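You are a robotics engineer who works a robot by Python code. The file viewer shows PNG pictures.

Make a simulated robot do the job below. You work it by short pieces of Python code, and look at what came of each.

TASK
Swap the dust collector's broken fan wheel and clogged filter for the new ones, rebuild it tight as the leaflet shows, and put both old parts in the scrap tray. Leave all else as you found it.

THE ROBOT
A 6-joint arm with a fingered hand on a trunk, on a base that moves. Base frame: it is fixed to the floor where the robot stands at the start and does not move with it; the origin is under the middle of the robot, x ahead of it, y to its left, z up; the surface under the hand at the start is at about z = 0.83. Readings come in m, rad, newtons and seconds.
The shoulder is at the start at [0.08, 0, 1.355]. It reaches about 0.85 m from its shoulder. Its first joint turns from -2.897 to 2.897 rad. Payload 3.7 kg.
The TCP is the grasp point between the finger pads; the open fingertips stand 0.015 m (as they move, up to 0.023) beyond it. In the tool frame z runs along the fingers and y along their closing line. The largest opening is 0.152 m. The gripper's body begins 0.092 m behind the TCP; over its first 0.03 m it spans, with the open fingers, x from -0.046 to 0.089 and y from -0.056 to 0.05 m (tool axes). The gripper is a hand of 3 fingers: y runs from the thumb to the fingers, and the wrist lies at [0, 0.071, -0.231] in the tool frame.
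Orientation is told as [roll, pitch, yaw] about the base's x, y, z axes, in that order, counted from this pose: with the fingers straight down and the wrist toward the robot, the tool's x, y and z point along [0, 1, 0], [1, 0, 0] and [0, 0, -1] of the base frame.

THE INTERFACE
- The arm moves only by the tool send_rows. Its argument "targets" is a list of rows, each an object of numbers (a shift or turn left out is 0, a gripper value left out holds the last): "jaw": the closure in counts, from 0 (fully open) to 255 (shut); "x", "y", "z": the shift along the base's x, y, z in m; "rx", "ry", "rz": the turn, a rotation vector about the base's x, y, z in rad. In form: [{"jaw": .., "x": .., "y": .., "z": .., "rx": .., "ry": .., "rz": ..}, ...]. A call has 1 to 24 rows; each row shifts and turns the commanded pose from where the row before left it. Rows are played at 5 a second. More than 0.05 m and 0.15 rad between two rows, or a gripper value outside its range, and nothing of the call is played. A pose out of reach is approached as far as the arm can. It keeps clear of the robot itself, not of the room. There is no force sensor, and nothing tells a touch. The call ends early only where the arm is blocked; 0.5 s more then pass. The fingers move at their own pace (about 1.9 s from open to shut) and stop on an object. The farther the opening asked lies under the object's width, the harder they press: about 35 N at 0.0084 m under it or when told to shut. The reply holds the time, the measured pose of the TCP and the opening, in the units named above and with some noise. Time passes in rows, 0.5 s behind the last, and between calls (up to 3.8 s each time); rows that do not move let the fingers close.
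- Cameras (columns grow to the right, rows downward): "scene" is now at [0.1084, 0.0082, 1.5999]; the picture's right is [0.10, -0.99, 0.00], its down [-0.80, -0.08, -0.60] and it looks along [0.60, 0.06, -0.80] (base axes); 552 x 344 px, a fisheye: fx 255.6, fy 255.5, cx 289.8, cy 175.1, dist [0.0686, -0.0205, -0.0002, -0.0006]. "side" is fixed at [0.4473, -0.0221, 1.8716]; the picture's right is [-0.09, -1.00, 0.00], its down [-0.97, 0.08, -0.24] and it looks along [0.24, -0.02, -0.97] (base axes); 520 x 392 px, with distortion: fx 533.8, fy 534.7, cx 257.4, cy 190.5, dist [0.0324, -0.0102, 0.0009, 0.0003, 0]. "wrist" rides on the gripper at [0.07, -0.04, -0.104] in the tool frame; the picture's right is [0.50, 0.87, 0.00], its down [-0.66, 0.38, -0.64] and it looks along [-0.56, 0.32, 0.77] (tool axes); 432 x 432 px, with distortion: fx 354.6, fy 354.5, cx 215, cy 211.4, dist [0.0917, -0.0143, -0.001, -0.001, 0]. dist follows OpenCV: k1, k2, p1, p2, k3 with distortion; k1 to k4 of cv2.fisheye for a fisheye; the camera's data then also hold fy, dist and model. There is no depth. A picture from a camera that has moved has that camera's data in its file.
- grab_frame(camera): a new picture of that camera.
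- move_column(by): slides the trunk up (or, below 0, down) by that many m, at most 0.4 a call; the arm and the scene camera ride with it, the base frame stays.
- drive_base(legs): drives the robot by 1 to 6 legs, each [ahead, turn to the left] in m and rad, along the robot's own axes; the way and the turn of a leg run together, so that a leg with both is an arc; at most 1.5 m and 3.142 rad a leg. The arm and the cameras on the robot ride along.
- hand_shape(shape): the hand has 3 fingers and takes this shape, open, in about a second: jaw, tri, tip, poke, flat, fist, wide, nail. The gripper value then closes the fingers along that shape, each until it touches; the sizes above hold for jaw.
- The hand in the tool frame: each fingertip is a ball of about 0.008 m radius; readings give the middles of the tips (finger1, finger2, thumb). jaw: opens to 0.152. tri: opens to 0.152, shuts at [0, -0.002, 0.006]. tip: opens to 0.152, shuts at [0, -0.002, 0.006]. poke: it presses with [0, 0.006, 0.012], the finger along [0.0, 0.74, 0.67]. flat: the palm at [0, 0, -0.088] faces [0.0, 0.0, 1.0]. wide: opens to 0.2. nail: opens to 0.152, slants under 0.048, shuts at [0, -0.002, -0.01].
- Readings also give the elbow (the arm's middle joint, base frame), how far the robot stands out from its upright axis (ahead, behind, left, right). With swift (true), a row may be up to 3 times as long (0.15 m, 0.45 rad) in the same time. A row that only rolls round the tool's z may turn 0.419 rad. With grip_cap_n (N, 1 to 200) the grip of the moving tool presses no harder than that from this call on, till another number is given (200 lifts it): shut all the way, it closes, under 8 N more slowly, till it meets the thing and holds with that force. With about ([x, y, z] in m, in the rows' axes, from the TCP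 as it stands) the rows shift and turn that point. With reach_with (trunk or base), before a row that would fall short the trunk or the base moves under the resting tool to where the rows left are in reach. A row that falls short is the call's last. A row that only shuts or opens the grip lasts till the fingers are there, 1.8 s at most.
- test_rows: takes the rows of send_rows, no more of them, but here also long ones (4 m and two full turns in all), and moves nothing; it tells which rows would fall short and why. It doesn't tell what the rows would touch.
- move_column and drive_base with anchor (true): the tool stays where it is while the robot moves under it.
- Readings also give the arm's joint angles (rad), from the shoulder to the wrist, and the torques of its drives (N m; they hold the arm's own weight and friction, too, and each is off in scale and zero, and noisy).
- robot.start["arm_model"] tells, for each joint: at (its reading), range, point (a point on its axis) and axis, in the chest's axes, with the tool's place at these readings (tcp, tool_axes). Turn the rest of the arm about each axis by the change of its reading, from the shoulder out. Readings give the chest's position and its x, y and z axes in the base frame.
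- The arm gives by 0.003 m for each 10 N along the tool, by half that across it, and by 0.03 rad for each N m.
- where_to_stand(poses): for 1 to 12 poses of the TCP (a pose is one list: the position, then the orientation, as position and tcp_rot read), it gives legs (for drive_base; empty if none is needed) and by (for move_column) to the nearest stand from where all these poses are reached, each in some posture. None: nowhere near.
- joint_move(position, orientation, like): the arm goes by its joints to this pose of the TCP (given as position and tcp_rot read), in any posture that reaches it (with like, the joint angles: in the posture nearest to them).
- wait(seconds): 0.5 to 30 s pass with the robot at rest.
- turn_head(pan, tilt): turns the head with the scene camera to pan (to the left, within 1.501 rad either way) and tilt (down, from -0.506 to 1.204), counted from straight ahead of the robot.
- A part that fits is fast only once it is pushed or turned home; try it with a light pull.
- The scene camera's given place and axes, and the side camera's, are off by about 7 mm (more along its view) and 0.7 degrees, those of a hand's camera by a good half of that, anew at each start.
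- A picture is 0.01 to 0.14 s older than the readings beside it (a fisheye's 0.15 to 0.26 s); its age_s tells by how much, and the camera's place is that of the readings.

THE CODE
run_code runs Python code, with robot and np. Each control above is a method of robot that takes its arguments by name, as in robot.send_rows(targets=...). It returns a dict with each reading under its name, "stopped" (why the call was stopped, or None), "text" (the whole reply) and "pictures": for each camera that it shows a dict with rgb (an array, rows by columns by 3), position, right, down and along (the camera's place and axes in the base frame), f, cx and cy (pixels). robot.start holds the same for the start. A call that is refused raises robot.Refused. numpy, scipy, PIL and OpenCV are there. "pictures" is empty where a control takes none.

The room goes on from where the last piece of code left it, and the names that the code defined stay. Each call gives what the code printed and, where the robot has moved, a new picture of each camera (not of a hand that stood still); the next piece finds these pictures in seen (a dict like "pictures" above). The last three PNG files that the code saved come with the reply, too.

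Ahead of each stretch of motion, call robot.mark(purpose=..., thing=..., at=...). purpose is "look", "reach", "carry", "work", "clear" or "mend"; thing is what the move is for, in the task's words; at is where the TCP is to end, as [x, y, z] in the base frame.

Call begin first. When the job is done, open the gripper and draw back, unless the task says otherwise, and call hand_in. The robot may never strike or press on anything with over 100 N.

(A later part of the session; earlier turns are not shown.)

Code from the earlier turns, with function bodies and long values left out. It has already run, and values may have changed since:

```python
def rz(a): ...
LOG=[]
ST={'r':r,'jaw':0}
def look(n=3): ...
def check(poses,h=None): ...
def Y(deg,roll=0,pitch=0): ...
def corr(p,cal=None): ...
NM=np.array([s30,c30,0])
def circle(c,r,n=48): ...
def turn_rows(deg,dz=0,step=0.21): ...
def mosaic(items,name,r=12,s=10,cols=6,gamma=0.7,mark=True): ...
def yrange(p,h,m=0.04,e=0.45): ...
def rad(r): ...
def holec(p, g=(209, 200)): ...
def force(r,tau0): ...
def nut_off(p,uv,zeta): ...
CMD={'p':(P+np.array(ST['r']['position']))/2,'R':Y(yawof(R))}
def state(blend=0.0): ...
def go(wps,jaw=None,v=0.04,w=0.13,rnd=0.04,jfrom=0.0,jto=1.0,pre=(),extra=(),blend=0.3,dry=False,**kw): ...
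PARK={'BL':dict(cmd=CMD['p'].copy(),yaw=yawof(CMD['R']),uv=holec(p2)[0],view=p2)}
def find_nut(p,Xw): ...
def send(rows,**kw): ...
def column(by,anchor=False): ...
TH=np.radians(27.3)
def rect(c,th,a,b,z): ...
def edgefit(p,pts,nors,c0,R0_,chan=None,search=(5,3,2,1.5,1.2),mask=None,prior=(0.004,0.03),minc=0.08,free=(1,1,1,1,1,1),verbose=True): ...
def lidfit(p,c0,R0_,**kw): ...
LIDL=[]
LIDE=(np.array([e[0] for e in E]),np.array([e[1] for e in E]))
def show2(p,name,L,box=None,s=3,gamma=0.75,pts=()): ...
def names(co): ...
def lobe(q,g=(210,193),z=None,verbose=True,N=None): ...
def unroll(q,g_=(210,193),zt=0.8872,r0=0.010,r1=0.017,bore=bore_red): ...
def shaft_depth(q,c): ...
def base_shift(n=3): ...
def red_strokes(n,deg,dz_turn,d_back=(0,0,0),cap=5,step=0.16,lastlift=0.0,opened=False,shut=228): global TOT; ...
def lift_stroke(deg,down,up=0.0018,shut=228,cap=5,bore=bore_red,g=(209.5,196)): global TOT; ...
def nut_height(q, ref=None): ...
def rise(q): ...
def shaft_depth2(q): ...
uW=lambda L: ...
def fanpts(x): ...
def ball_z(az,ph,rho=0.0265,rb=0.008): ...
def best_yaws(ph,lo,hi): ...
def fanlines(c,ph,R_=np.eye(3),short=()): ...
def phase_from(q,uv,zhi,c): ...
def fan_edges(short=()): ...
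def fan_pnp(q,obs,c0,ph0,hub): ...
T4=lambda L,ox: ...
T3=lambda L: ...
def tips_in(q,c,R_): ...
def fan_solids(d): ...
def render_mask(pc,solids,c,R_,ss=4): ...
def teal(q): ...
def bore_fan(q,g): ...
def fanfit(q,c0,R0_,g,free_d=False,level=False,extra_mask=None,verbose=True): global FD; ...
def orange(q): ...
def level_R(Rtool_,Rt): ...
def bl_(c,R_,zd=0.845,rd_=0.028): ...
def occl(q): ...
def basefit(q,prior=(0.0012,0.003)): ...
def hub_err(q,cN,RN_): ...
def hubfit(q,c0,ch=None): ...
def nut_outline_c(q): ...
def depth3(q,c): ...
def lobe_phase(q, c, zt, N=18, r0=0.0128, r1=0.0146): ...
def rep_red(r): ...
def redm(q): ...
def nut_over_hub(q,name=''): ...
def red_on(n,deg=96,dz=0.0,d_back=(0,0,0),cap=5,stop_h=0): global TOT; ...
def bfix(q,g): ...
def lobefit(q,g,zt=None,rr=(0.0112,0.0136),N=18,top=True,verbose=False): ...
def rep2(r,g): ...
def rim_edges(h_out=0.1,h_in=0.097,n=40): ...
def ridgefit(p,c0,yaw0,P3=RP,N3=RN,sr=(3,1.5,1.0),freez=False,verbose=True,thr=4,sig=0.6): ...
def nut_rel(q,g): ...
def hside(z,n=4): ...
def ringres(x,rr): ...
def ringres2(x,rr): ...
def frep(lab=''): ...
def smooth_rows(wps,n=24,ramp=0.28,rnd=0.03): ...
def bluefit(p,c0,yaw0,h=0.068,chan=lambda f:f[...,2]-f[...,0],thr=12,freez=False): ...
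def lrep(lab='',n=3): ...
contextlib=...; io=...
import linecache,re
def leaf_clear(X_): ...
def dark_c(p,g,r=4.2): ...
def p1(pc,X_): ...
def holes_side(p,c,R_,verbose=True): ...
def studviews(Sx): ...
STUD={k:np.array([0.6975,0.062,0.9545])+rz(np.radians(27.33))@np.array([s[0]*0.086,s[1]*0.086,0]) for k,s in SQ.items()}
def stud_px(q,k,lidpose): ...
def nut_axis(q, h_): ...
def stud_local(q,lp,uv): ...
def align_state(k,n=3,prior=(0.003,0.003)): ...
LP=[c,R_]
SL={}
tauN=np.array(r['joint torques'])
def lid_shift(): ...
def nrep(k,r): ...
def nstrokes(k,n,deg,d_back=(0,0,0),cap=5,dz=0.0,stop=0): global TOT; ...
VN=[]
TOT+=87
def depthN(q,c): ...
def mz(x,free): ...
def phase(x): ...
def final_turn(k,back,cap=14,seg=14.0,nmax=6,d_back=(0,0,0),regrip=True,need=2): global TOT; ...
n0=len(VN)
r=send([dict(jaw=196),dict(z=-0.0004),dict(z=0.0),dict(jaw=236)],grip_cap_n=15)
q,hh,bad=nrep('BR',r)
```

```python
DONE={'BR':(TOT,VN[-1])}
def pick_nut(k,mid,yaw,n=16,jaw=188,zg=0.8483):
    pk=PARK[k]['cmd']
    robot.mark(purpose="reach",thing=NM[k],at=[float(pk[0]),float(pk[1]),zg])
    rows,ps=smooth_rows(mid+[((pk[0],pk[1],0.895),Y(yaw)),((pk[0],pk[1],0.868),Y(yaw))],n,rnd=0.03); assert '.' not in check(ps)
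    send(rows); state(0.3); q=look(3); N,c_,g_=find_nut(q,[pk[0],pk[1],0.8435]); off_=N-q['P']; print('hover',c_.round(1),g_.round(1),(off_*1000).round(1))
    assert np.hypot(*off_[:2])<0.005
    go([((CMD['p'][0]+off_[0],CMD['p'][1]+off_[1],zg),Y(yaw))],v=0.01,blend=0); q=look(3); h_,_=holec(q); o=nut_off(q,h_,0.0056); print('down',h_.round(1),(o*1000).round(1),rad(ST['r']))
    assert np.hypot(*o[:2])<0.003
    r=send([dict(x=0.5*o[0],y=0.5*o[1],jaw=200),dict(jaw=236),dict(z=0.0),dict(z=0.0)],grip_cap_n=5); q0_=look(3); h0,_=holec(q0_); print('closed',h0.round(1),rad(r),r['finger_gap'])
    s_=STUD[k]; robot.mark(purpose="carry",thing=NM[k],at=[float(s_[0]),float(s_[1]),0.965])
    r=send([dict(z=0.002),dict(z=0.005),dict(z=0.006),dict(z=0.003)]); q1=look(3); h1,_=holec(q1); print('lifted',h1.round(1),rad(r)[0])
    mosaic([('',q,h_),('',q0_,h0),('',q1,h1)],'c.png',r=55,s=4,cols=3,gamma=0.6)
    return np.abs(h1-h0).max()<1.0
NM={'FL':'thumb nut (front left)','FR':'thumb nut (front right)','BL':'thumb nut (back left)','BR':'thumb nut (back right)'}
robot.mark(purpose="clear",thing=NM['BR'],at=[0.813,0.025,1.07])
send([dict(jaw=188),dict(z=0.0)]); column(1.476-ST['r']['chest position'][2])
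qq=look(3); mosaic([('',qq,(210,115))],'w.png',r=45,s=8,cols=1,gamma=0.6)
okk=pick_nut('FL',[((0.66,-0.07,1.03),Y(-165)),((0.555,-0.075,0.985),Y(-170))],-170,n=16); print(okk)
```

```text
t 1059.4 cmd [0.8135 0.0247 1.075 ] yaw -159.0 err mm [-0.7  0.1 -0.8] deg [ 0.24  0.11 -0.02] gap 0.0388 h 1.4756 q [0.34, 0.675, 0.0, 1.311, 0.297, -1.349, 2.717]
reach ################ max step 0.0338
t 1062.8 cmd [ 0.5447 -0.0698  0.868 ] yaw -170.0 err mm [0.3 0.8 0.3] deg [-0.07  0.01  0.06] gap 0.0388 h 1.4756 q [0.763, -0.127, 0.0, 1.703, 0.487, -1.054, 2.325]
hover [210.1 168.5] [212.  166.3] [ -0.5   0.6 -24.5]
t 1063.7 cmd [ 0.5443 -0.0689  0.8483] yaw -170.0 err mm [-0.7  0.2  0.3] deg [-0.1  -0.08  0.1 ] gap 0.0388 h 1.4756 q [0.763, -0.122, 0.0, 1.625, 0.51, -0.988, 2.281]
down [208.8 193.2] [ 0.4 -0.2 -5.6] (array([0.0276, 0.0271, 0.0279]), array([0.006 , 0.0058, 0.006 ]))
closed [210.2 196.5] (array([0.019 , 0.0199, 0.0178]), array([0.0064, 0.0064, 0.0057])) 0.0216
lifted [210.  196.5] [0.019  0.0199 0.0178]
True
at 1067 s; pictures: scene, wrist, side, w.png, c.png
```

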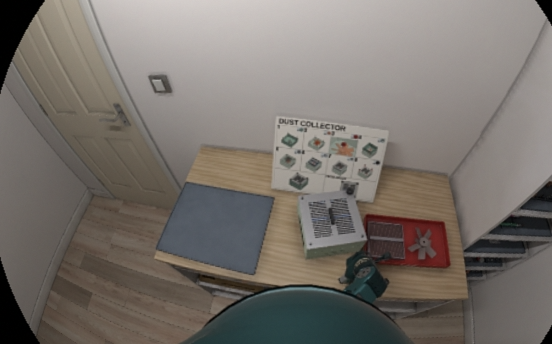

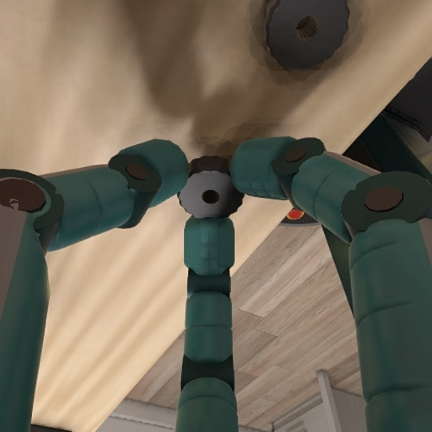

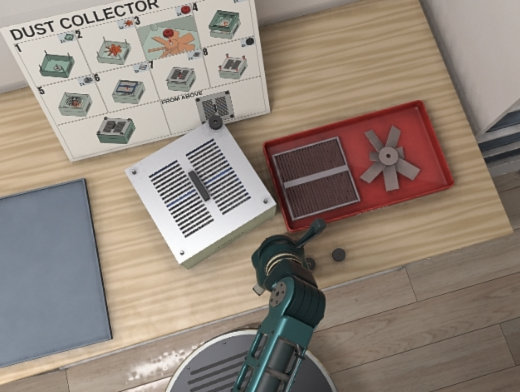

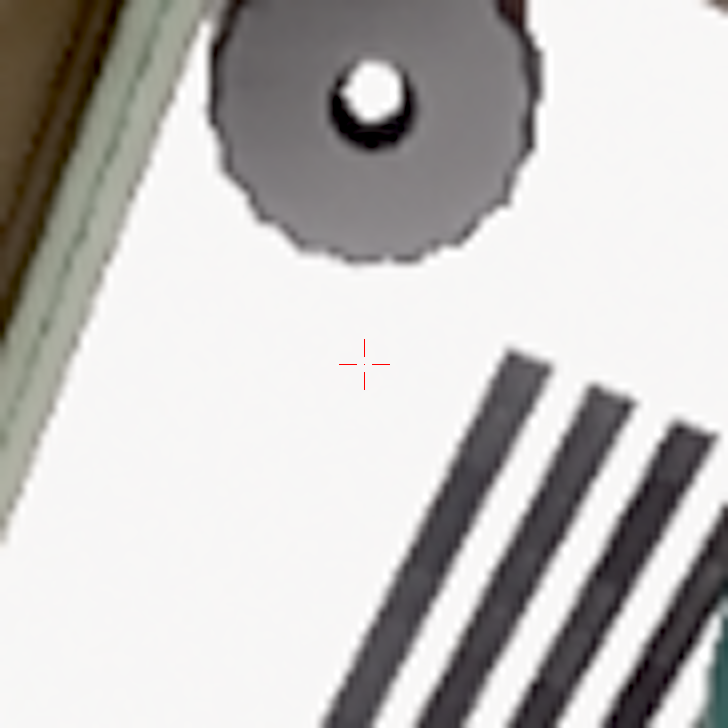

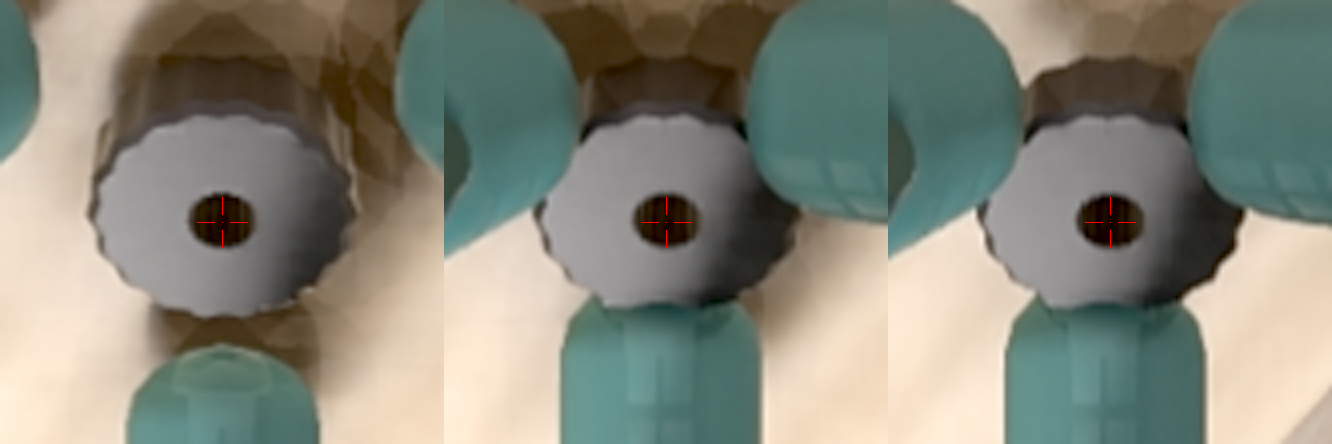

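```python
def hover_stud(k,mid,yaw,n=16):
    s_=STUD[k]
    rows,ps=smooth_rows(mid+[((s_[0],s_[1],0.997),Y(yaw))],n,rnd=0.03); assert '.' not in check(ps)
    send(rows); state(0.3); q=look(4); h_,_=holec(q); print(h_)
    c,R_=lidfit(q,np.array([0.6975,0.062,0.9442]),rz(TH),search=(5,3,2,1.5),prior=(0.003,0.004)); LP[0],LP[1]=c,R_; Xs=stud_px(q,k,(c,R_)); print(Xs,Xs-q['P'],p1(corr(q),Xs))
    show2(q,'w.png',[c+l@R_.T for l in LIDL],(0,0,432,432),2,0.8)
    show2(q,'c.png',[circle(Xs,0.0025),circle(Xs-[0,0,0.0103],0.0035)],(180,110,240,170),14,0.8); return q,h_
print(yrange((*STUD['FL'][:2],0.997),1.4756),yrange((*STUD['FL'][:2],0.975),1.4756),yrange((*STUD['FL'][:2],0.963),1.4756))
qh,h_=hover_stud('FL',[((0.545,-0.06,0.96),Y(-150)),((0.555,0.0,0.998),Y(-122))],-92,n=16)
```

```text
(-161, -89, 72) (-161, -83, 78) (-161, -79, 82)
reach ################ max step 0.0242
t 1070.2 cmd [0.5816 0.099  0.997 ] yaw -92.0 err mm [ 0.1 -0.7 -0. ] deg [ 0.25  0.15 -0.01] gap 0.0207 h 1.4756 q [0.298, 0.122, 0.0, 1.916, 0.763, -1.932, 1.88]
[210.1191 195.9904]
edges 75 of 81 med 0.43 c [0.6961 0.0609 0.9433] rpy [-0.02 -0.01 27.33]
[0.5802 0.0978 0.9536] [-0.0006 -0.0002 -0.043 ] [210.9071 146.2065]
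at 1070 s; pictures: scene, wrist, side, w.png, c.png
```

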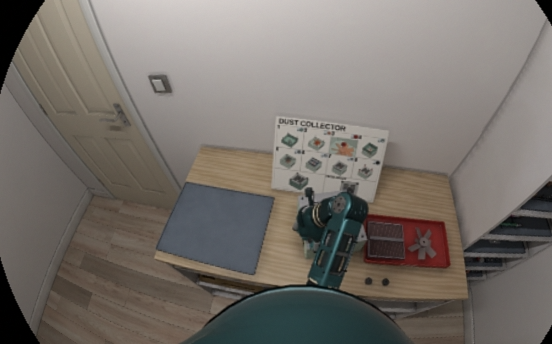

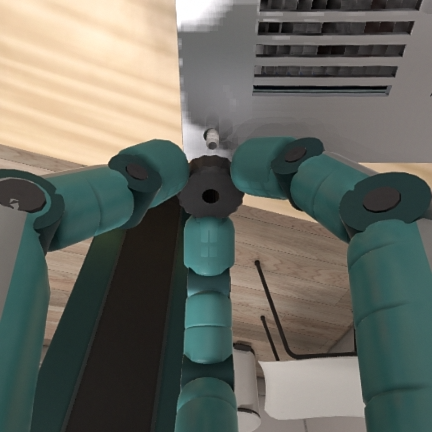

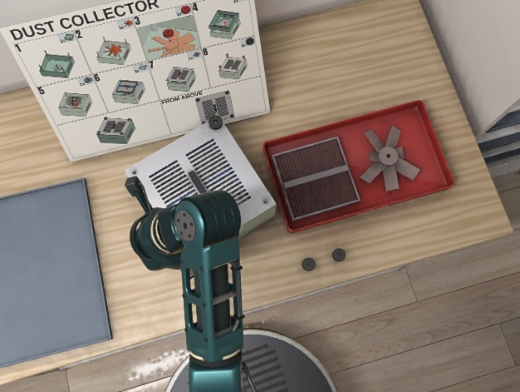

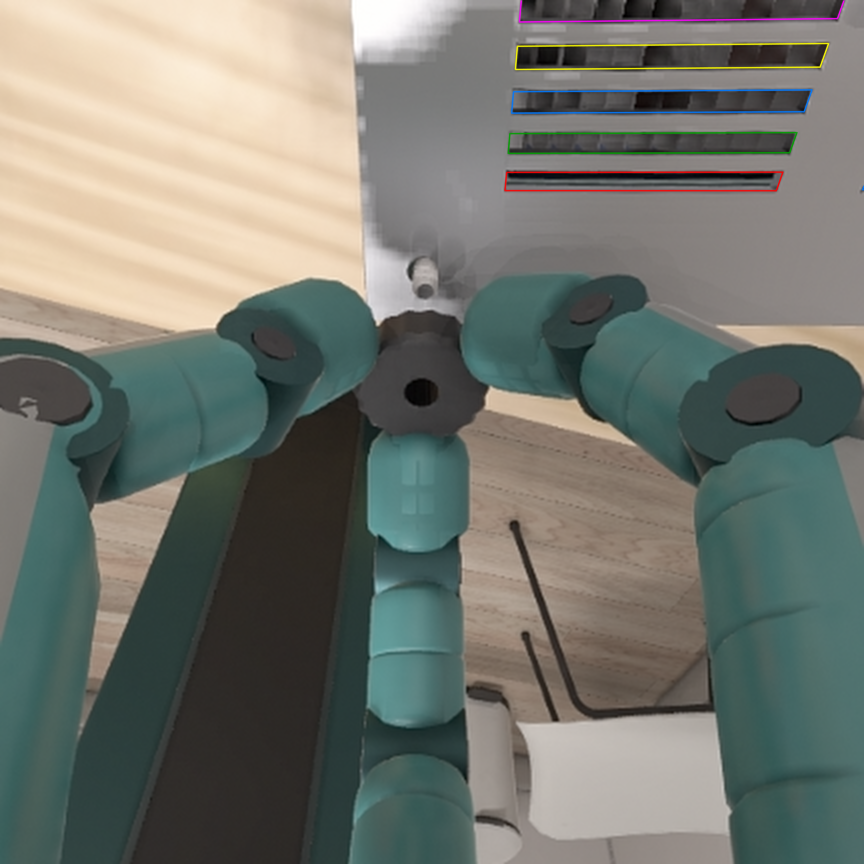

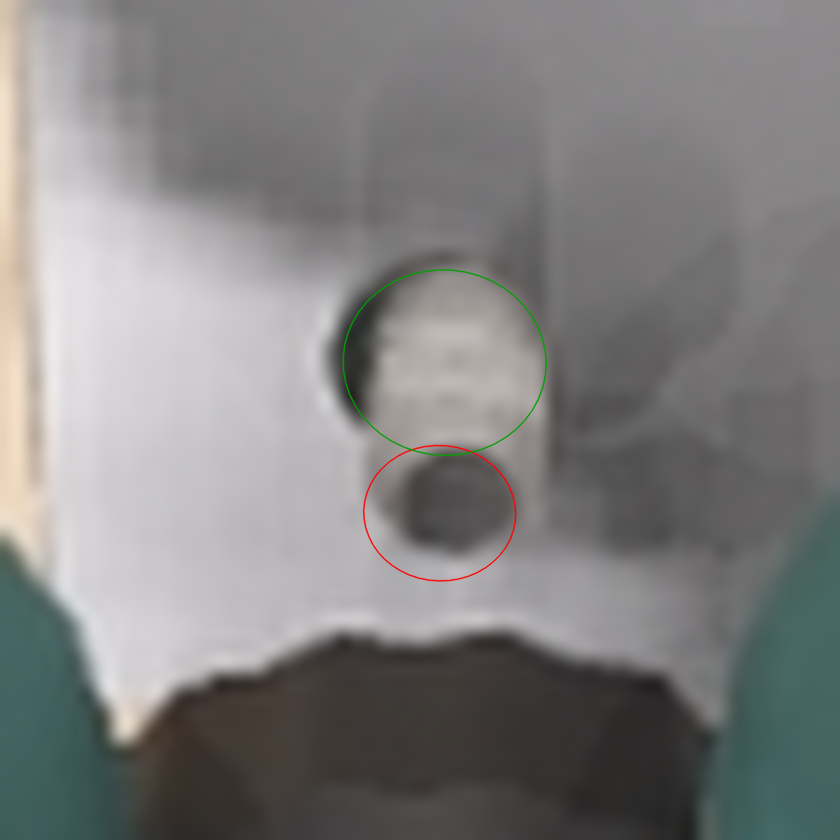

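```python
def set_nut(k,qh,h_,uv,dyaw=(0,0,0)):
    global tauN
    SL[k]=stud_local(qh,LP,uv); print(SL[k]); Xn,ze=nut_axis(qh,h_); d=LP[0]+LP[1]@SL[k]-Xn; print(d,ze); dz=d[2]+0.0135+0.002; a=np.radians(dyaw[0])
    r=send([dict(x=d[0]*0.5,y=d[1]*0.5,z=dz*0.2,rz=a*0.15),dict(x=d[0]*0.5,y=d[1]*0.5,z=dz*0.35,rz=a*0.35),dict(z=dz*0.3,rz=a*0.35),dict(z=dz*0.15,rz=a*0.15)]); state()
    q,d,h0=align_state(k); tauN=np.array(r['joint torques'])
    if np.hypot(*d[:2])>0.0009:
        if np.hypot(*d[:2])>0.003: return q,False
        r=send([dict(x=d[0]*0.9,y=d[1]*0.9),dict(z=0.0)]); q,d,h0=align_state(k)
        if np.hypot(*d[:2])>0.001: return q,False
    dz=d[2]+0.0098
    r=send([dict(x=d[0]*0.7,y=d[1]*0.7,z=dz*0.3),dict(z=dz*0.35),dict(z=dz*0.25),dict(z=dz*0.1)]); state(); q,d,h1=align_state(k); print(force(r,tauN)[0].round(1))
    if abs(h1[1]-h0[1])>1.2 or np.hypot(*d[:2])>0.0012 or -d[2]>0.0112: return q,False
    dz=max(d[2]+0.0054,-0.005); a=np.radians(dyaw[1])
    r=send([dict(x=d[0]*0.7,y=d[1]*0.7,z=dz*0.4,rz=a*0.4),dict(z=dz*0.4,rz=a*0.4),dict(z=dz*0.2,rz=a*0.2)]); state(); q,d,h2=align_state(k); print(force(r,tauN)[0].round(1))
    return q,(-d[2]<0.0078)
q,okk=set_nut('FL',qh,h_,(212.1,145.4),dyaw=(8,2)); print(okk)
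show2(q,'c.png',[circle(LP[0]+LP[1]@SL['FL'],0.0025)],(150,120,270,240),7,0.7)
```

```text
[-0.0856  0.0855  0.0103]
[-0.     -0.0003 -0.0386] 0.004400000000000003
t 1071.5 cmd [0.5816 0.0985 0.9739] yaw -84.0 err mm [-0.9  0.7  0.9] deg [-0.19 -0.1  -0.12] gap 0.021 h 1.4756 q [0.291, 0.126, 0.0, 1.822, 0.75, -1.946, 1.717]
nut px [210.1 196.2] zeta 0.0042 stud-nut mm [0.72 0.15] nut top over stud tip mm 15.0 TCP over tip 19.2 lid rpy [ 0.06  0.03 27.22] [0.019  0.0187 0.0178]
t 1072.8 cmd [0.5821 0.0986 0.9687] yaw -84.0 err mm [ 1.1 -0.6  0.9] deg [-0.15 -0.02 -0.26] gap 0.0204 h 1.4756 q [0.291, 0.126, 0.0, 1.803, 0.745, -1.932, 1.705]
nut px [210.2 196.1] zeta 0.0043 stud-nut mm [-0.48  0.33] nut top over stud tip mm 10.3 TCP over tip 14.6 lid rpy [ 0.05  0.   26.92] [0.019  0.0188 0.0178]
[-0.5  0.5 -1. ]
t 1073.9 cmd [0.5818 0.0988 0.9638] yaw -82.0 err mm [ 0.8 -0.4  2.6] deg [-0.12 -0.4  -0.33] gap 0.0209 h 1.4757 q [0.291, 0.129, 0.0, 1.787, 0.745, -1.939, 1.665]
nut px [210.3 197. ] zeta 0.0037 stud-nut mm [-2.44  3.51] nut top over stud tip mm 7.2 TCP over tip 10.9 lid rpy [ 0.    0.02 27.  ] [0.019  0.018  0.0178]
[-1.7 -1.  -3.7]
True
at 1074 s; pictures: scene, wrist, side, c.png
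```

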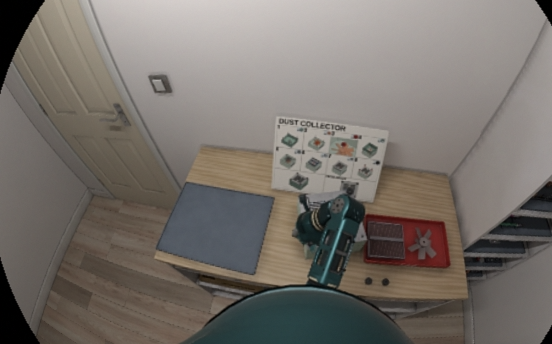

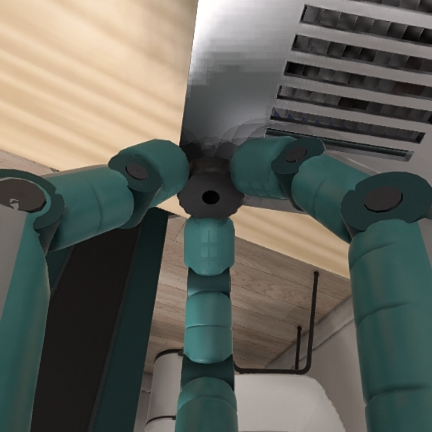

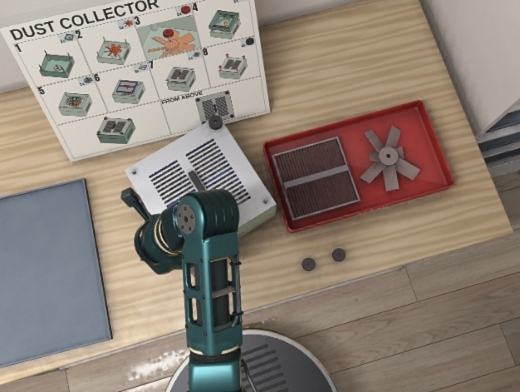

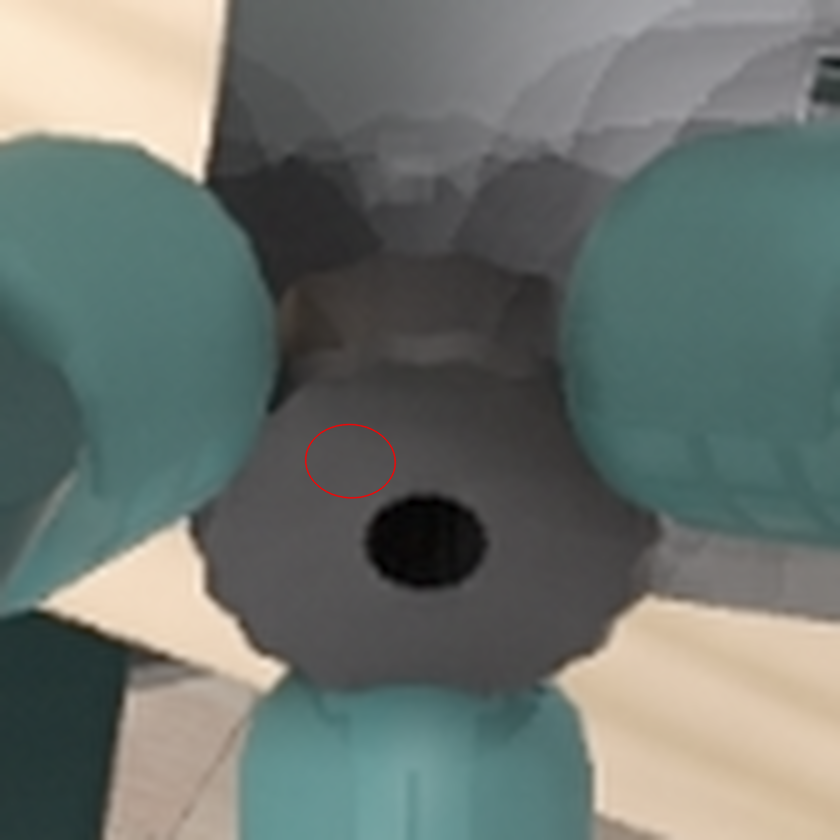

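```python
P3,N3=rim_edges(0.1,0.1,30); P3=P3*1.0
P3e=[];N3e=[]
for k in range(4):
    Rk=rz(k*np.pi/2)
    for s in np.linspace(-0.096,0.096,49): P3e.append(Rk@[0.0997,s,0]); N3e.append(np.r_[Rk@[0,1,0],Rk@[1,0,0],0])
LIDE2=(np.vstack([LIDE[0],P3e]),np.vstack([LIDE[1],N3e]))
def lidfit2(p,c0,R0_,**kw):
    g=p['fl'].mean(2); return edgefit(p,*LIDE2,np.array(c0,float),R0_,chan=np.sqrt(g+4)/4,**kw)
for dx,dy in ((0,0),(0.001,0),(0,0.001),(-0.001,-0.001)):
    c,R_=lidfit2(q,np.array([0.6975+dx,0.0615+dy,0.9442]),rz(TH),search=(4,3,2,1.5),prior=(0.002,0.003)); Xn,ze=nut_axis(q,holec(q)[0]); print(((c+R_@SL['FL']-Xn)*1000).round(2))
show2(q,'w.png',[c+l@R_.T for l in LIDL]+[c+rect((0,0),0,0.0997,0.0997,0)@R_.T],(0,0,432,300),2.6,0.7)
print(lid_shift())
```

```text
edges 97 of 110 med 0.41 c [0.6978 0.0603 0.945 ] rpy [ 0.01  0.08 26.9 ]
[-0.55  0.   -7.23]
edges 97 of 110 med 0.43 c [0.6978 0.0603 0.9449] rpy [ 0.02  0.1  26.91]
[-0.55 -0.   -7.24]
edges 73 of 116 med 0.38 c [0.6962 0.0639 0.9452] rpy [-0.01  0.02 27.02]
[-2.32  3.41 -7.1 ]
edges 97 of 110 med 0.42 c [0.6978 0.0603 0.9449] rpy [ 0.02  0.09 26.88]
[-0.55  0.02 -7.25]
(array([0.07, 0.12]), 5)
at 1074 s; pictures: w.png
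```

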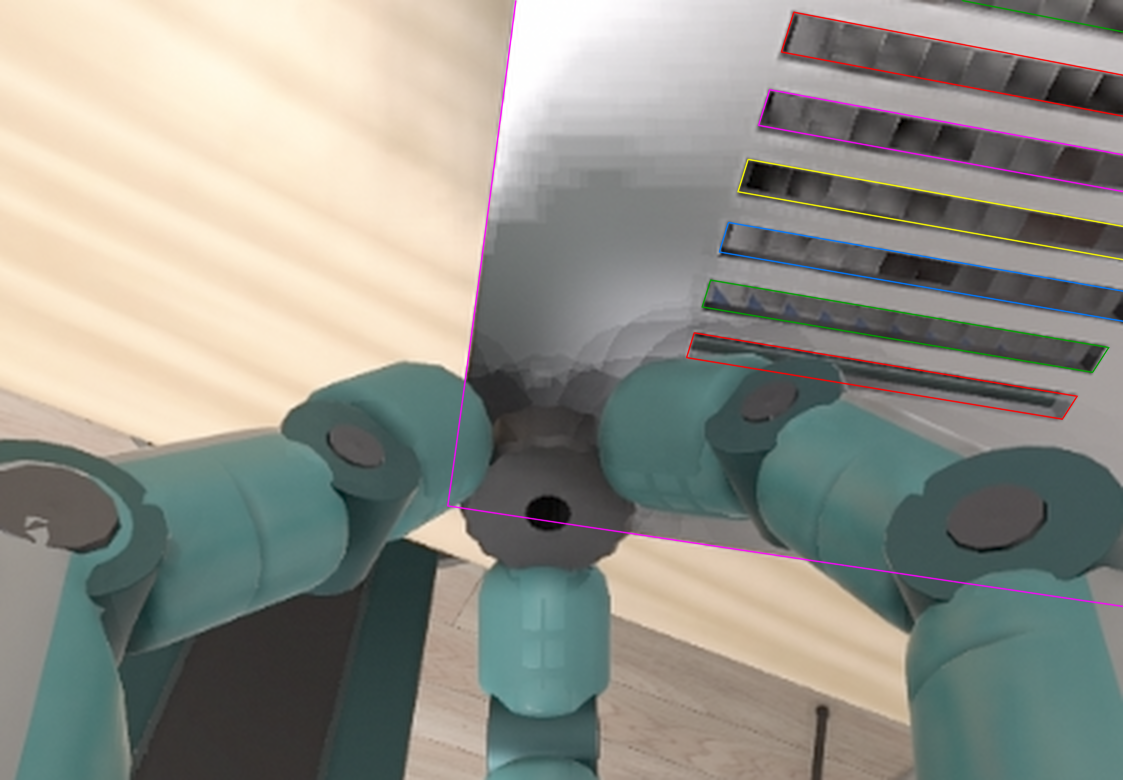

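```python
_lidfit0=lidfit
def lidfit(p,c0,R0_,**kw):
    best=None; kw=dict(kw); vb=kw.pop('verbose',True)
    for dx,dy in ((0,0),(0.0012,0),(-0.0012,0),(0,0.0012),(0,-0.0012)):
        b_=io.StringIO()
        with contextlib.redirect_stdout(b_): c,R_=lidfit2(p,np.array(c0,float)+[dx,dy,0],R0_,**kw)
        n=int(b_.getvalue().split()[1])
        if best is None or n>best[0]: best=(n,c,R_,b_.getvalue())
    if vb: print(best[3],end='')
    return best[1],best[2]
LP[0]=np.array([0.6975,0.0615,0.9442])
VN=[]; TOT=0
robot.mark(purpose="work",thing=NM['FL']+": screw on tight",at=[0.5818,0.0988,0.964])
r=send(turn_rows(-78,0.0,0.14),grip_cap_n=5); TOT+=78; q,hh,bad=nrep('FL',r)
if not bad: nstrokes('FL',3,80,d_back=(0,0,0.0005))
mosaic([('',x,x['h']) for x in VN],'c.png',r=45,s=4,cols=4,gamma=0.6)
```

```text
code62:18: RuntimeWarning: invalid value encountered in cast
  good=vis&(u[:,0]>sr+2)&(u[:,0]<W-sr-3)&(u[:,1]>sr+2)&(u[:,1]<H-sr-3); ui=np.clip(np.nan_to_num(u).astype(int),0,[W-1,H-1]); good&=~mask[ui[:,1],ui[:,0]]
TOT 78 t 1076.6 z 0.9638 px [209.9 197.3] over tip 5.79 stud-TCP [ -0.9   0.4 -10.6] rad [0.019  0.018  0.0178] err [ 1.6 -0.7  2.2] tau7 0.14 lid (array([0.06, 0.12]), 5)
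TOT 158 t 1082.3 z 0.9643 px [209.  196.4] over tip 5.62 stud-TCP [ 0.5 -0.2 -9.1] rad [0.0197 0.018  0.0178] err [ 0.5 -0.3 -0.1] tau7 0.18 lid (array([0.06, 0.1 ]), 5)
TOT 238 t 1088.0 z 0.9643 px [209.9 196.8] over tip 5.41 stud-TCP [-0.  -0.3 -9.1] rad [0.0179 0.018  0.0178] err [ 0.8 -0.3  0.1] tau7 0.06 lid (array([0.05, 0.09]), 5)
TOT 318 t 1093.9 z 0.9643 px [209.7 197.7] over tip 5.38 stud-TCP [-0.7  0.3 -9.7] rad [0.0179 0.018  0.02  ] err [ 0.7 -0.5 -0.2] tau7 0.19 lid (array([0.06, 0.11]), 5)
at 1094 s; pictures: scene, wrist, side, c.png
```

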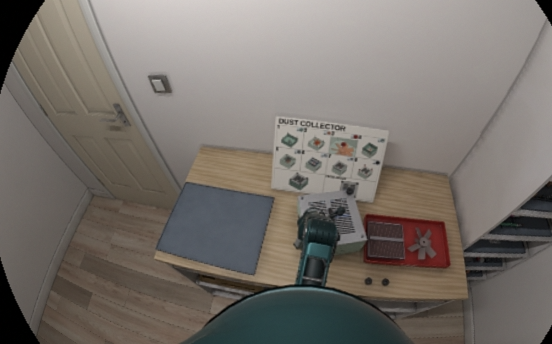

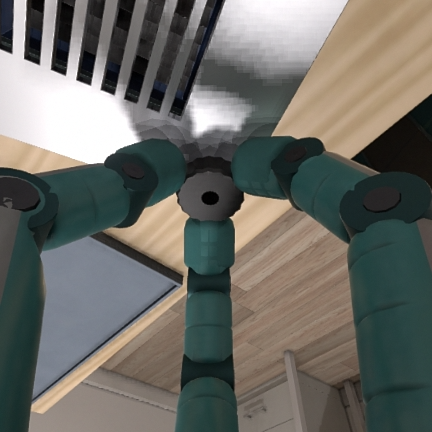

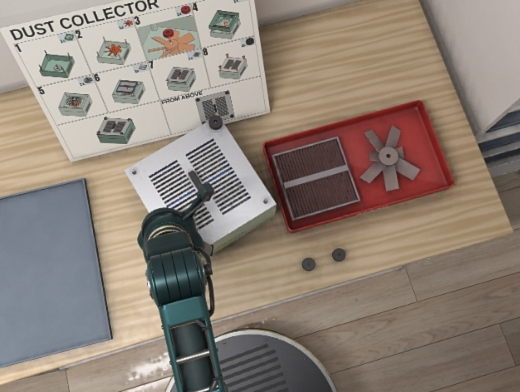

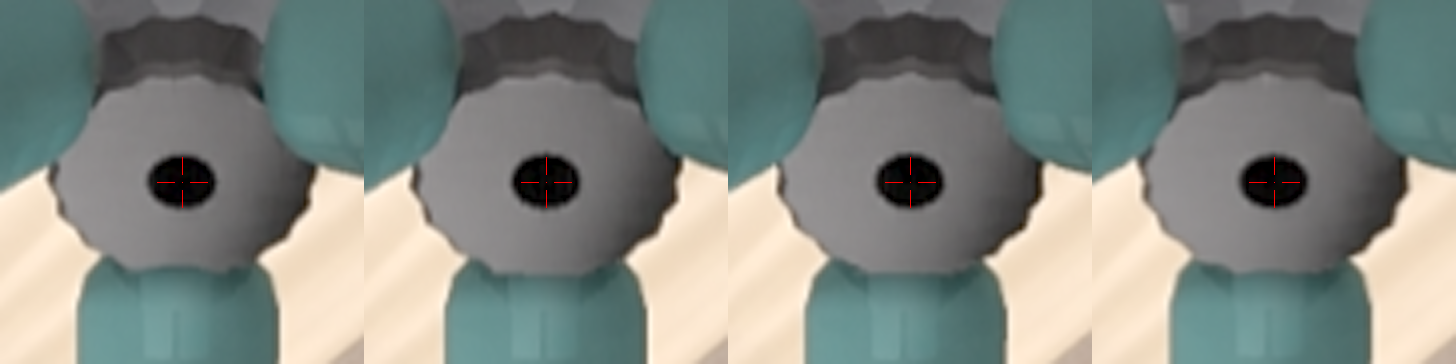

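```python
import warnings; warnings.filterwarnings('ignore')
def run_down(k,n,deg,lower=None,cap=5,dstop=8.45):
    for i in range(n):
        n0=len(VN); b_=io.StringIO()
        with contextlib.redirect_stdout(b_): nstrokes(k,1,deg,d_back=(0,0,(lower or {}).get(i,0.0)),cap=cap)
        x=VN[-1]
        try: dp=depthN(x,x['h'])
        except Exception: dp=None
        print(b_.getvalue().strip(),'depth',dp)
        if 'CHECK' in b_.getvalue() or (dp is not None and dp<dstop and TOT>850): break
run_down('FL',10,80,lower={3:-0.0004,6:-0.0004})
mosaic([('',x,x['h']) for x in VN[-4:]],'c.png',r=25,s=7,cols=4,gamma=0.5)
```

```text
TOT 398 t 1099.8 z 0.9643 px [208.7 195.2] over tip 5.20 stud-TCP [ 0.4 -0.2 -9.5] rad [0.0195 0.0173 0.02  ] err [0.2 0.2 0.1] tau7 0.04 lid (array([0.06, 0.11]), 5) depth 10.55
TOT 478 t 1105.4 z 0.9643 px [209.7 195.8] over tip 5.06 stud-TCP [-0.4 -0.1 -9.8] rad [0.0188 0.0187 0.0182] err [0.5 0.3 0.9] tau7 -0.06 lid (array([0.05, 0.1 ]), 5) depth 10.45
TOT 558 t 1111.5 z 0.9643 px [211.1 194.5] over tip 4.76 stud-TCP [-0.2 -0.8 -9.6] rad [0.0198 0.0174 0.0182] err [ 1.  -0.   0.4] tau7 -0.01 lid (array([0.05, 0.1 ]), 5) depth 10.0
TOT 638 t 1117.4 z 0.9639 px [210.7 196.4] over tip 4.59 stud-TCP [-0.8 -0.2 -9.4] rad [0.0198 0.0177 0.0182] err [ 1.3  0.3 -0.1] tau7 0.18 lid (array([0.08, 0.12]), 5) depth 9.95
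TOT 718 t 1123.3 z 0.9639 px [209.1 195.5] over tip 4.25 stud-TCP [ 0.3 -0.1 -8.5] rad [0.0198 0.0177 0.0182] err [ 0.4 -0.1 -0.7] tau7 -0.06 lid (array([0.07, 0.11]), 5) depth 9.8
TOT 798 t 1129.3 z 0.9639 px [210.3 193.4] over tip 4.14 stud-TCP [ 0.3 -0.9 -9. ] rad [0.0198 0.0189 0.0182] err [ 0.5  0.6 -0.3] tau7 -0.17 lid (array([0.07, 0.11]), 5) depth 9.4
TOT 878 t 1135.2 z 0.9635 px [210.1 195.8] over tip 3.83 stud-TCP [-0.1 -0.2 -8.2] rad [0.0195 0.019  0.019 ] err [ 0.4  0.6 -1.1] tau7 0.01 lid (array([0.06, 0.11]), 5) depth 9.1
TOT 958 t 1141.2 z 0.9635 px [208.4 193.7] over tip 3.84 stud-TCP [ 0.1  0.1 -9.6] rad [0.02   0.0182 0.019 ] err [-0.6 -0.   0.8] tau7 -0.01 lid (array([0.05, 0.11]), 5) depth 8.6
TOT 1038 t 1147.0 z 0.9635 px [210.  193.5] over tip 3.47 stud-TCP [ 0.5 -0.6 -8.4] rad [0.02   0.0183 0.019 ] err [0.1 0.4 0.8] tau7 -0.18 lid (array([0.05, 0.12]), 5) depth 8.45
TOT 1118 t 1152.6 z 0.9635 px [209.6 195.5] over tip 3.57 stud-TCP [-0.4 -0.4 -8.4] rad [0.0175 0.0183 0.0175] err [ 1.  -0.9 -0.4] tau7 0.2 lid (array([0.17, 0.19]), 5) depth 7.95
at 1153 s; pictures: scene, wrist, side, c.png
```

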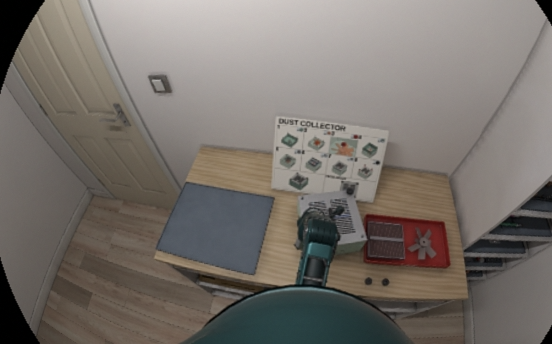

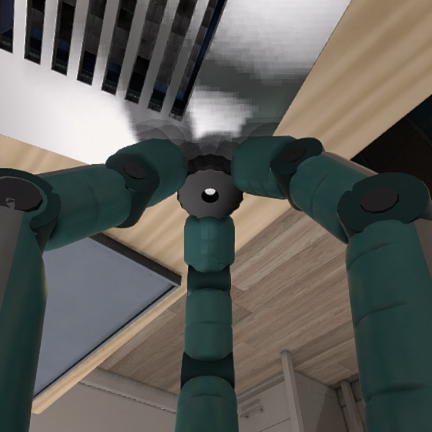

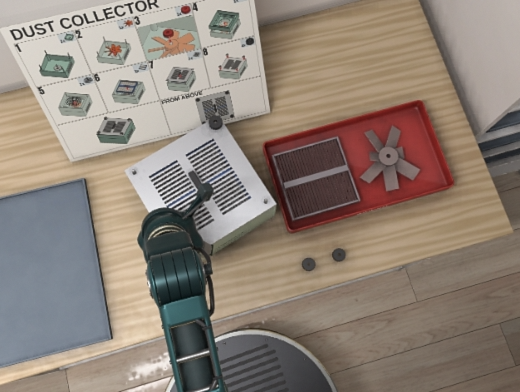

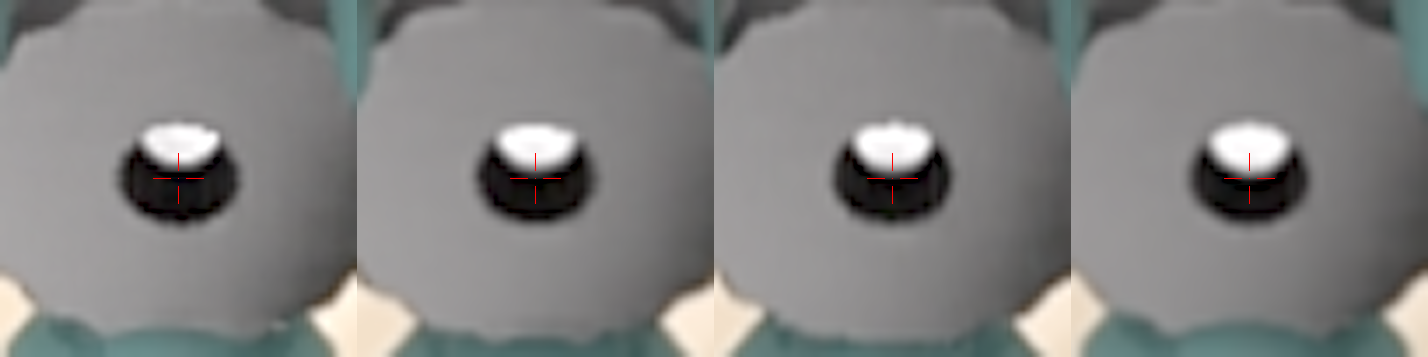

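```python
n0=len(VN)
final_turn('FL',78,cap=14,seg=13,nmax=6,d_back=(0,0,-0.0003))
mosaic([('',x,x['h']) for x in VN[n0:]],'c.png',r=45,s=5,cols=3,gamma=0.5)
```

```text
TOT 1131 t 1157.9 z 0.9632 px [210.5 196.9] over tip 3.45 stud-TCP [-0.2 -0.5 -7.8] rad [0.018  0.0178 0.0167] err [ 0.4  0.1 -0.7] tau7 0.1 lid (array([0.16, 0.23]), 5)
      yaw -95 nut turned 12.5 of 13 [(6.1, 0.39), (6.7, 0.22)] depth 8.45 tau [0.01, 7.52, 0.07, 5.29, 0.82, 0.39, 0.1]
TOT 1144 t 1158.9 z 0.9632 px [210.2 196.2] over tip 3.45 stud-TCP [-0.3 -0.4 -8.2] rad [0.018  0.0178 0.0167] err [-0.3  0.1 -0.4] tau7 0.18 lid (array([0.24, 0.24]), 4)
      yaw -108 nut turned 11.6 of 13 [(14.7, 0.45), (14.7, 0.26)] depth 8.3 tau [-0.17, 6.76, -0.64, 6.09, 0.71, 0.28, 0.18]
TOT 1157 t 1160.6 z 0.9632 px [209.9 195.2] over tip 3.23 stud-TCP [-0.4 -0.5 -8.6] rad [0.0187 0.0178 0.0167] err [ 0.1 -0.  -0.2] tau7 0.05 lid (array([0.15, 0.18]), 5)
      yaw -121 nut turned 12.4 of 13 [(2.1, 0.52), (2.8, 0.28)] depth 8.15 tau [0.57, 6.88, -0.44, 6.3, 0.84, 0.59, 0.05]
TOT 1170 t 1161.7 z 0.9632 px [209.4 194.5] over tip 3.36 stud-TCP [ 0.2 -0.1 -8.3] rad [0.0183 0.0178 0.0167] err [-0.   0.5  0. ] tau7 0.08 lid (array([0.14, 0.18]), 5)
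      yaw -134 nut turned 11.9 of 13 [(9.9, 0.49), (11.4, 0.28)] depth 7.95 tau [-0.08, 6.67, -0.18, 6.76, 0.55, 0.84, 0.08]
TOT 1183 t 1162.8 z 0.9632 px [209.3 194.3] over tip 3.50 stud-TCP [ 0.3 -0.4 -8.3] rad [0.0183 0.0178 0.0167] err [-0.2 -0.3 -0.3] tau7 -0.02 lid (array([0.15, 0.17]), 5)
      yaw -147 nut turned 11.3 of 13 [(18.4, 0.43), (0.2, 0.32)] depth 8.1 tau [-0.84, 7.01, -0.02, 6.47, 0.45, 1.5, -0.02]
TOT 1196 t 1164.1 z 0.9632 px [209.2 194. ] over tip 2.74 stud-TCP [ 0.4 -0.6 -7.5] rad [0.0183 0.0178 0.0167] err [ 0.3 -0.   0.2] tau7 0.1 lid (array([0.16, 0.17]), 5)
      yaw -160 nut turned 12.0 of 13 [(7.1, 0.42), (7.3, 0.32)] depth 8.1 tau [-0.6, 6.19, -0.3, 6.99, 0.35, 1.43, 0.1]
at 1164 s; pictures: scene, wrist, side, c.png
```

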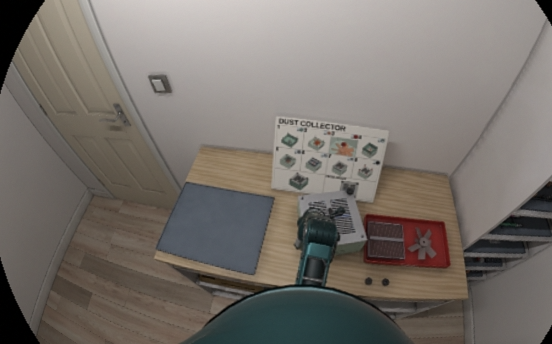

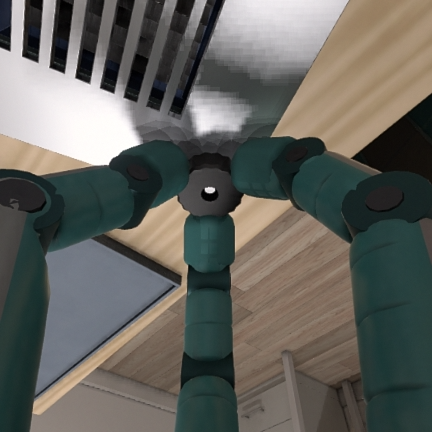

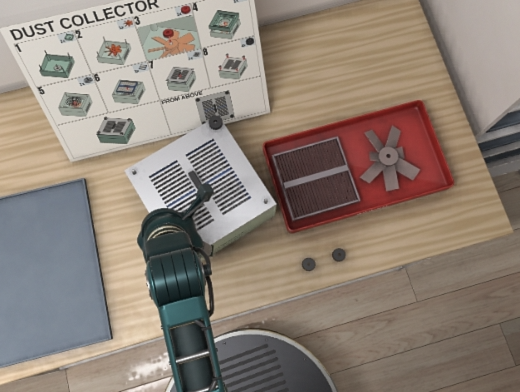

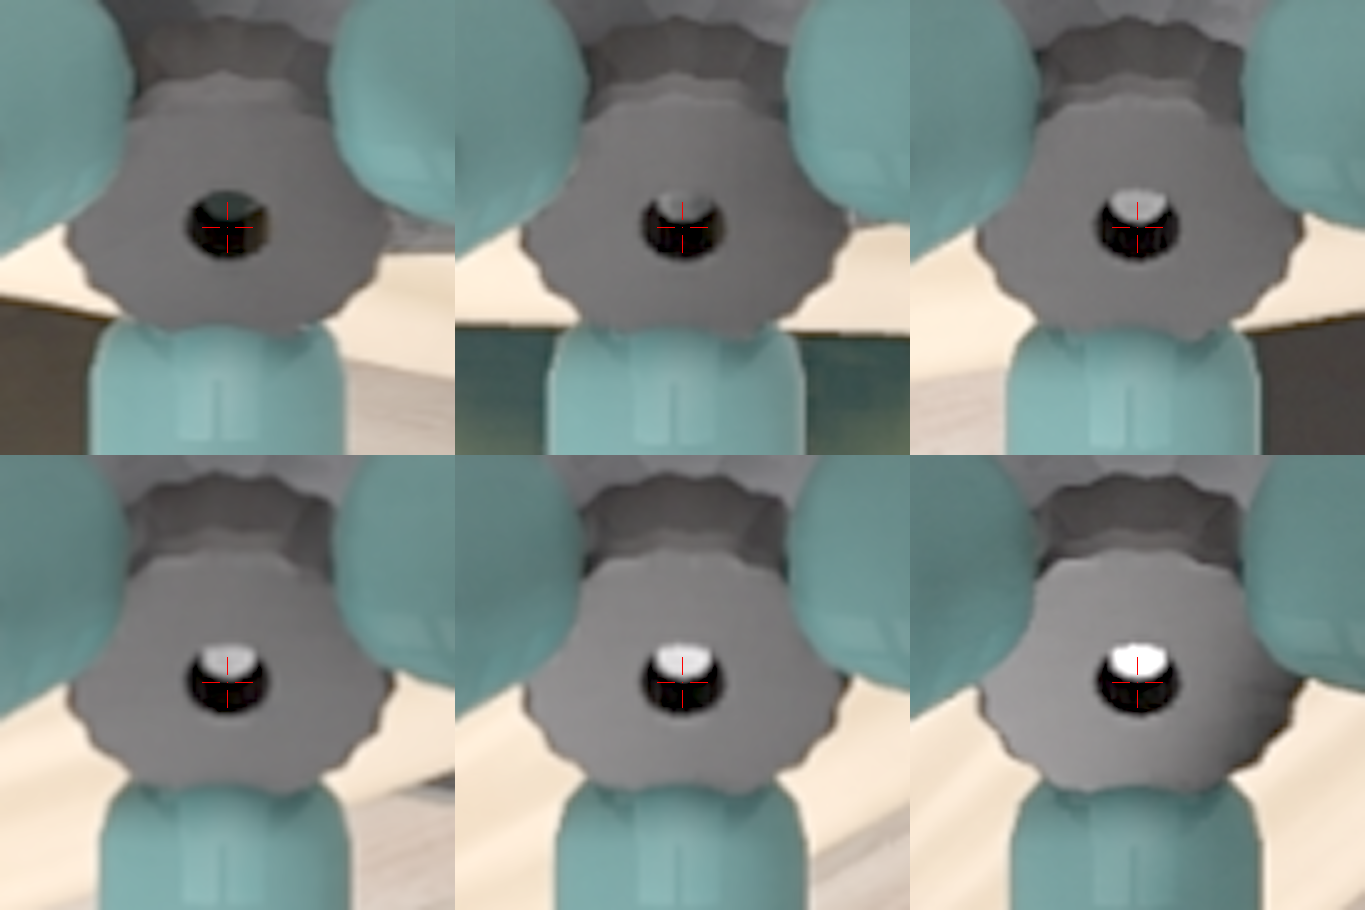

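```python
n0=len(VN)
final_turn('FL',76,cap=15,seg=12,nmax=6)
mosaic([('',x,x['h']) for x in VN[n0:]],'c.png',r=45,s=5,cols=3,gamma=0.5)
```

```text
TOT 1208 t 1169.5 z 0.9632 px [211.7 193.1] over tip 3.63 stud-TCP [ 0.7 -0.6 -9.3] rad [0.0183 0.0165 0.0169] err [-1.1 -0.5  1. ] tau7 -0.08 lid (array([0.17, 0.24]), 5)
      yaw -96 nut turned 6.4 of 12 [(0.9, 0.37), (0.5, 0.11)] depth 8.45 tau [-0.26, 6.3, -0.69, 4.64, 0.6, 0.68, -0.08]
TOT 1220 t 1170.6 z 0.9632 px [211.9 193. ] over tip 3.88 stud-TCP [ 0.6 -0.7 -9.6] rad [0.0183 0.0165 0.0169] err [-0.3  0.5  0.9] tau7 0.03 lid (array([0.25, 0.24]), 4)
      yaw -108 nut turned 11.8 of 12 [(8.6, 0.37), (10.0, 0.15)] depth 8.0 tau [0.55, 5.87, 0.07, 5.3, 0.69, 0.6, 0.03]
TOT 1232 t 1172.6 z 0.9632 px [211.7 193.2] over tip 3.25 stud-TCP [-0.2 -1.1 -9.7] rad [0.0183 0.0165 0.0169] err [0.4 0.4 0.9] tau7 0.16 lid (array([0.14, 0.19]), 5)
      yaw -120 nut turned 10.1 of 12 [(18.7, 0.36), (19.1, 0.27)] depth 7.8 tau [0.37, 5.63, -0.06, 4.62, 0.42, 0.59, 0.16]
TOT 1244 t 1173.9 z 0.9632 px [211.5 193.3] over tip 3.35 stud-TCP [ 0.2 -0.9 -9. ] rad [0.0183 0.0165 0.0169] err [0.6 0.7 0.8] tau7 0.13 lid (array([0.16, 0.18]), 5)
      yaw -132 nut turned 11.0 of 12 [(7.6, 0.38), (8.2, 0.29)] depth 7.85 tau [0.28, 3.63, -0.18, 3.98, 0.12, 0.29, 0.13]
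TOT 1256 t 1175.2 z 0.9632 px [211.3 193.6] over tip 3.15 stud-TCP [-0.2 -1.  -8.8] rad [0.0183 0.0165 0.0169] err [0.4 0.3 0.5] tau7 0.17 lid (array([0.17, 0.18]), 5)
      yaw -144 nut turned 10.5 of 12 [(17.1, 0.51), (17.9, 0.32)] depth 7.65 tau [-0.09, 3.54, -0.06, 4.01, -0.08, 0.21, 0.17]
TOT 1268 t 1176.5 z 0.9632 px [211. 194.] over tip 3.13 stud-TCP [-0.9 -0.5 -9.3] rad [0.0183 0.0178 0.0169] err [ 0.5 -0.5  0.8] tau7 0.25 lid (array([0.16, 0.21]), 5)
      yaw -156 nut turned 9.1 of 12 [(7.9, 0.39), (8.7, 0.32)] depth 7.7 tau [0.08, 2.06, 0.0, 4.02, -0.02, 0.06, 0.25]
at 1177 s; pictures: scene, wrist, side, c.png
```

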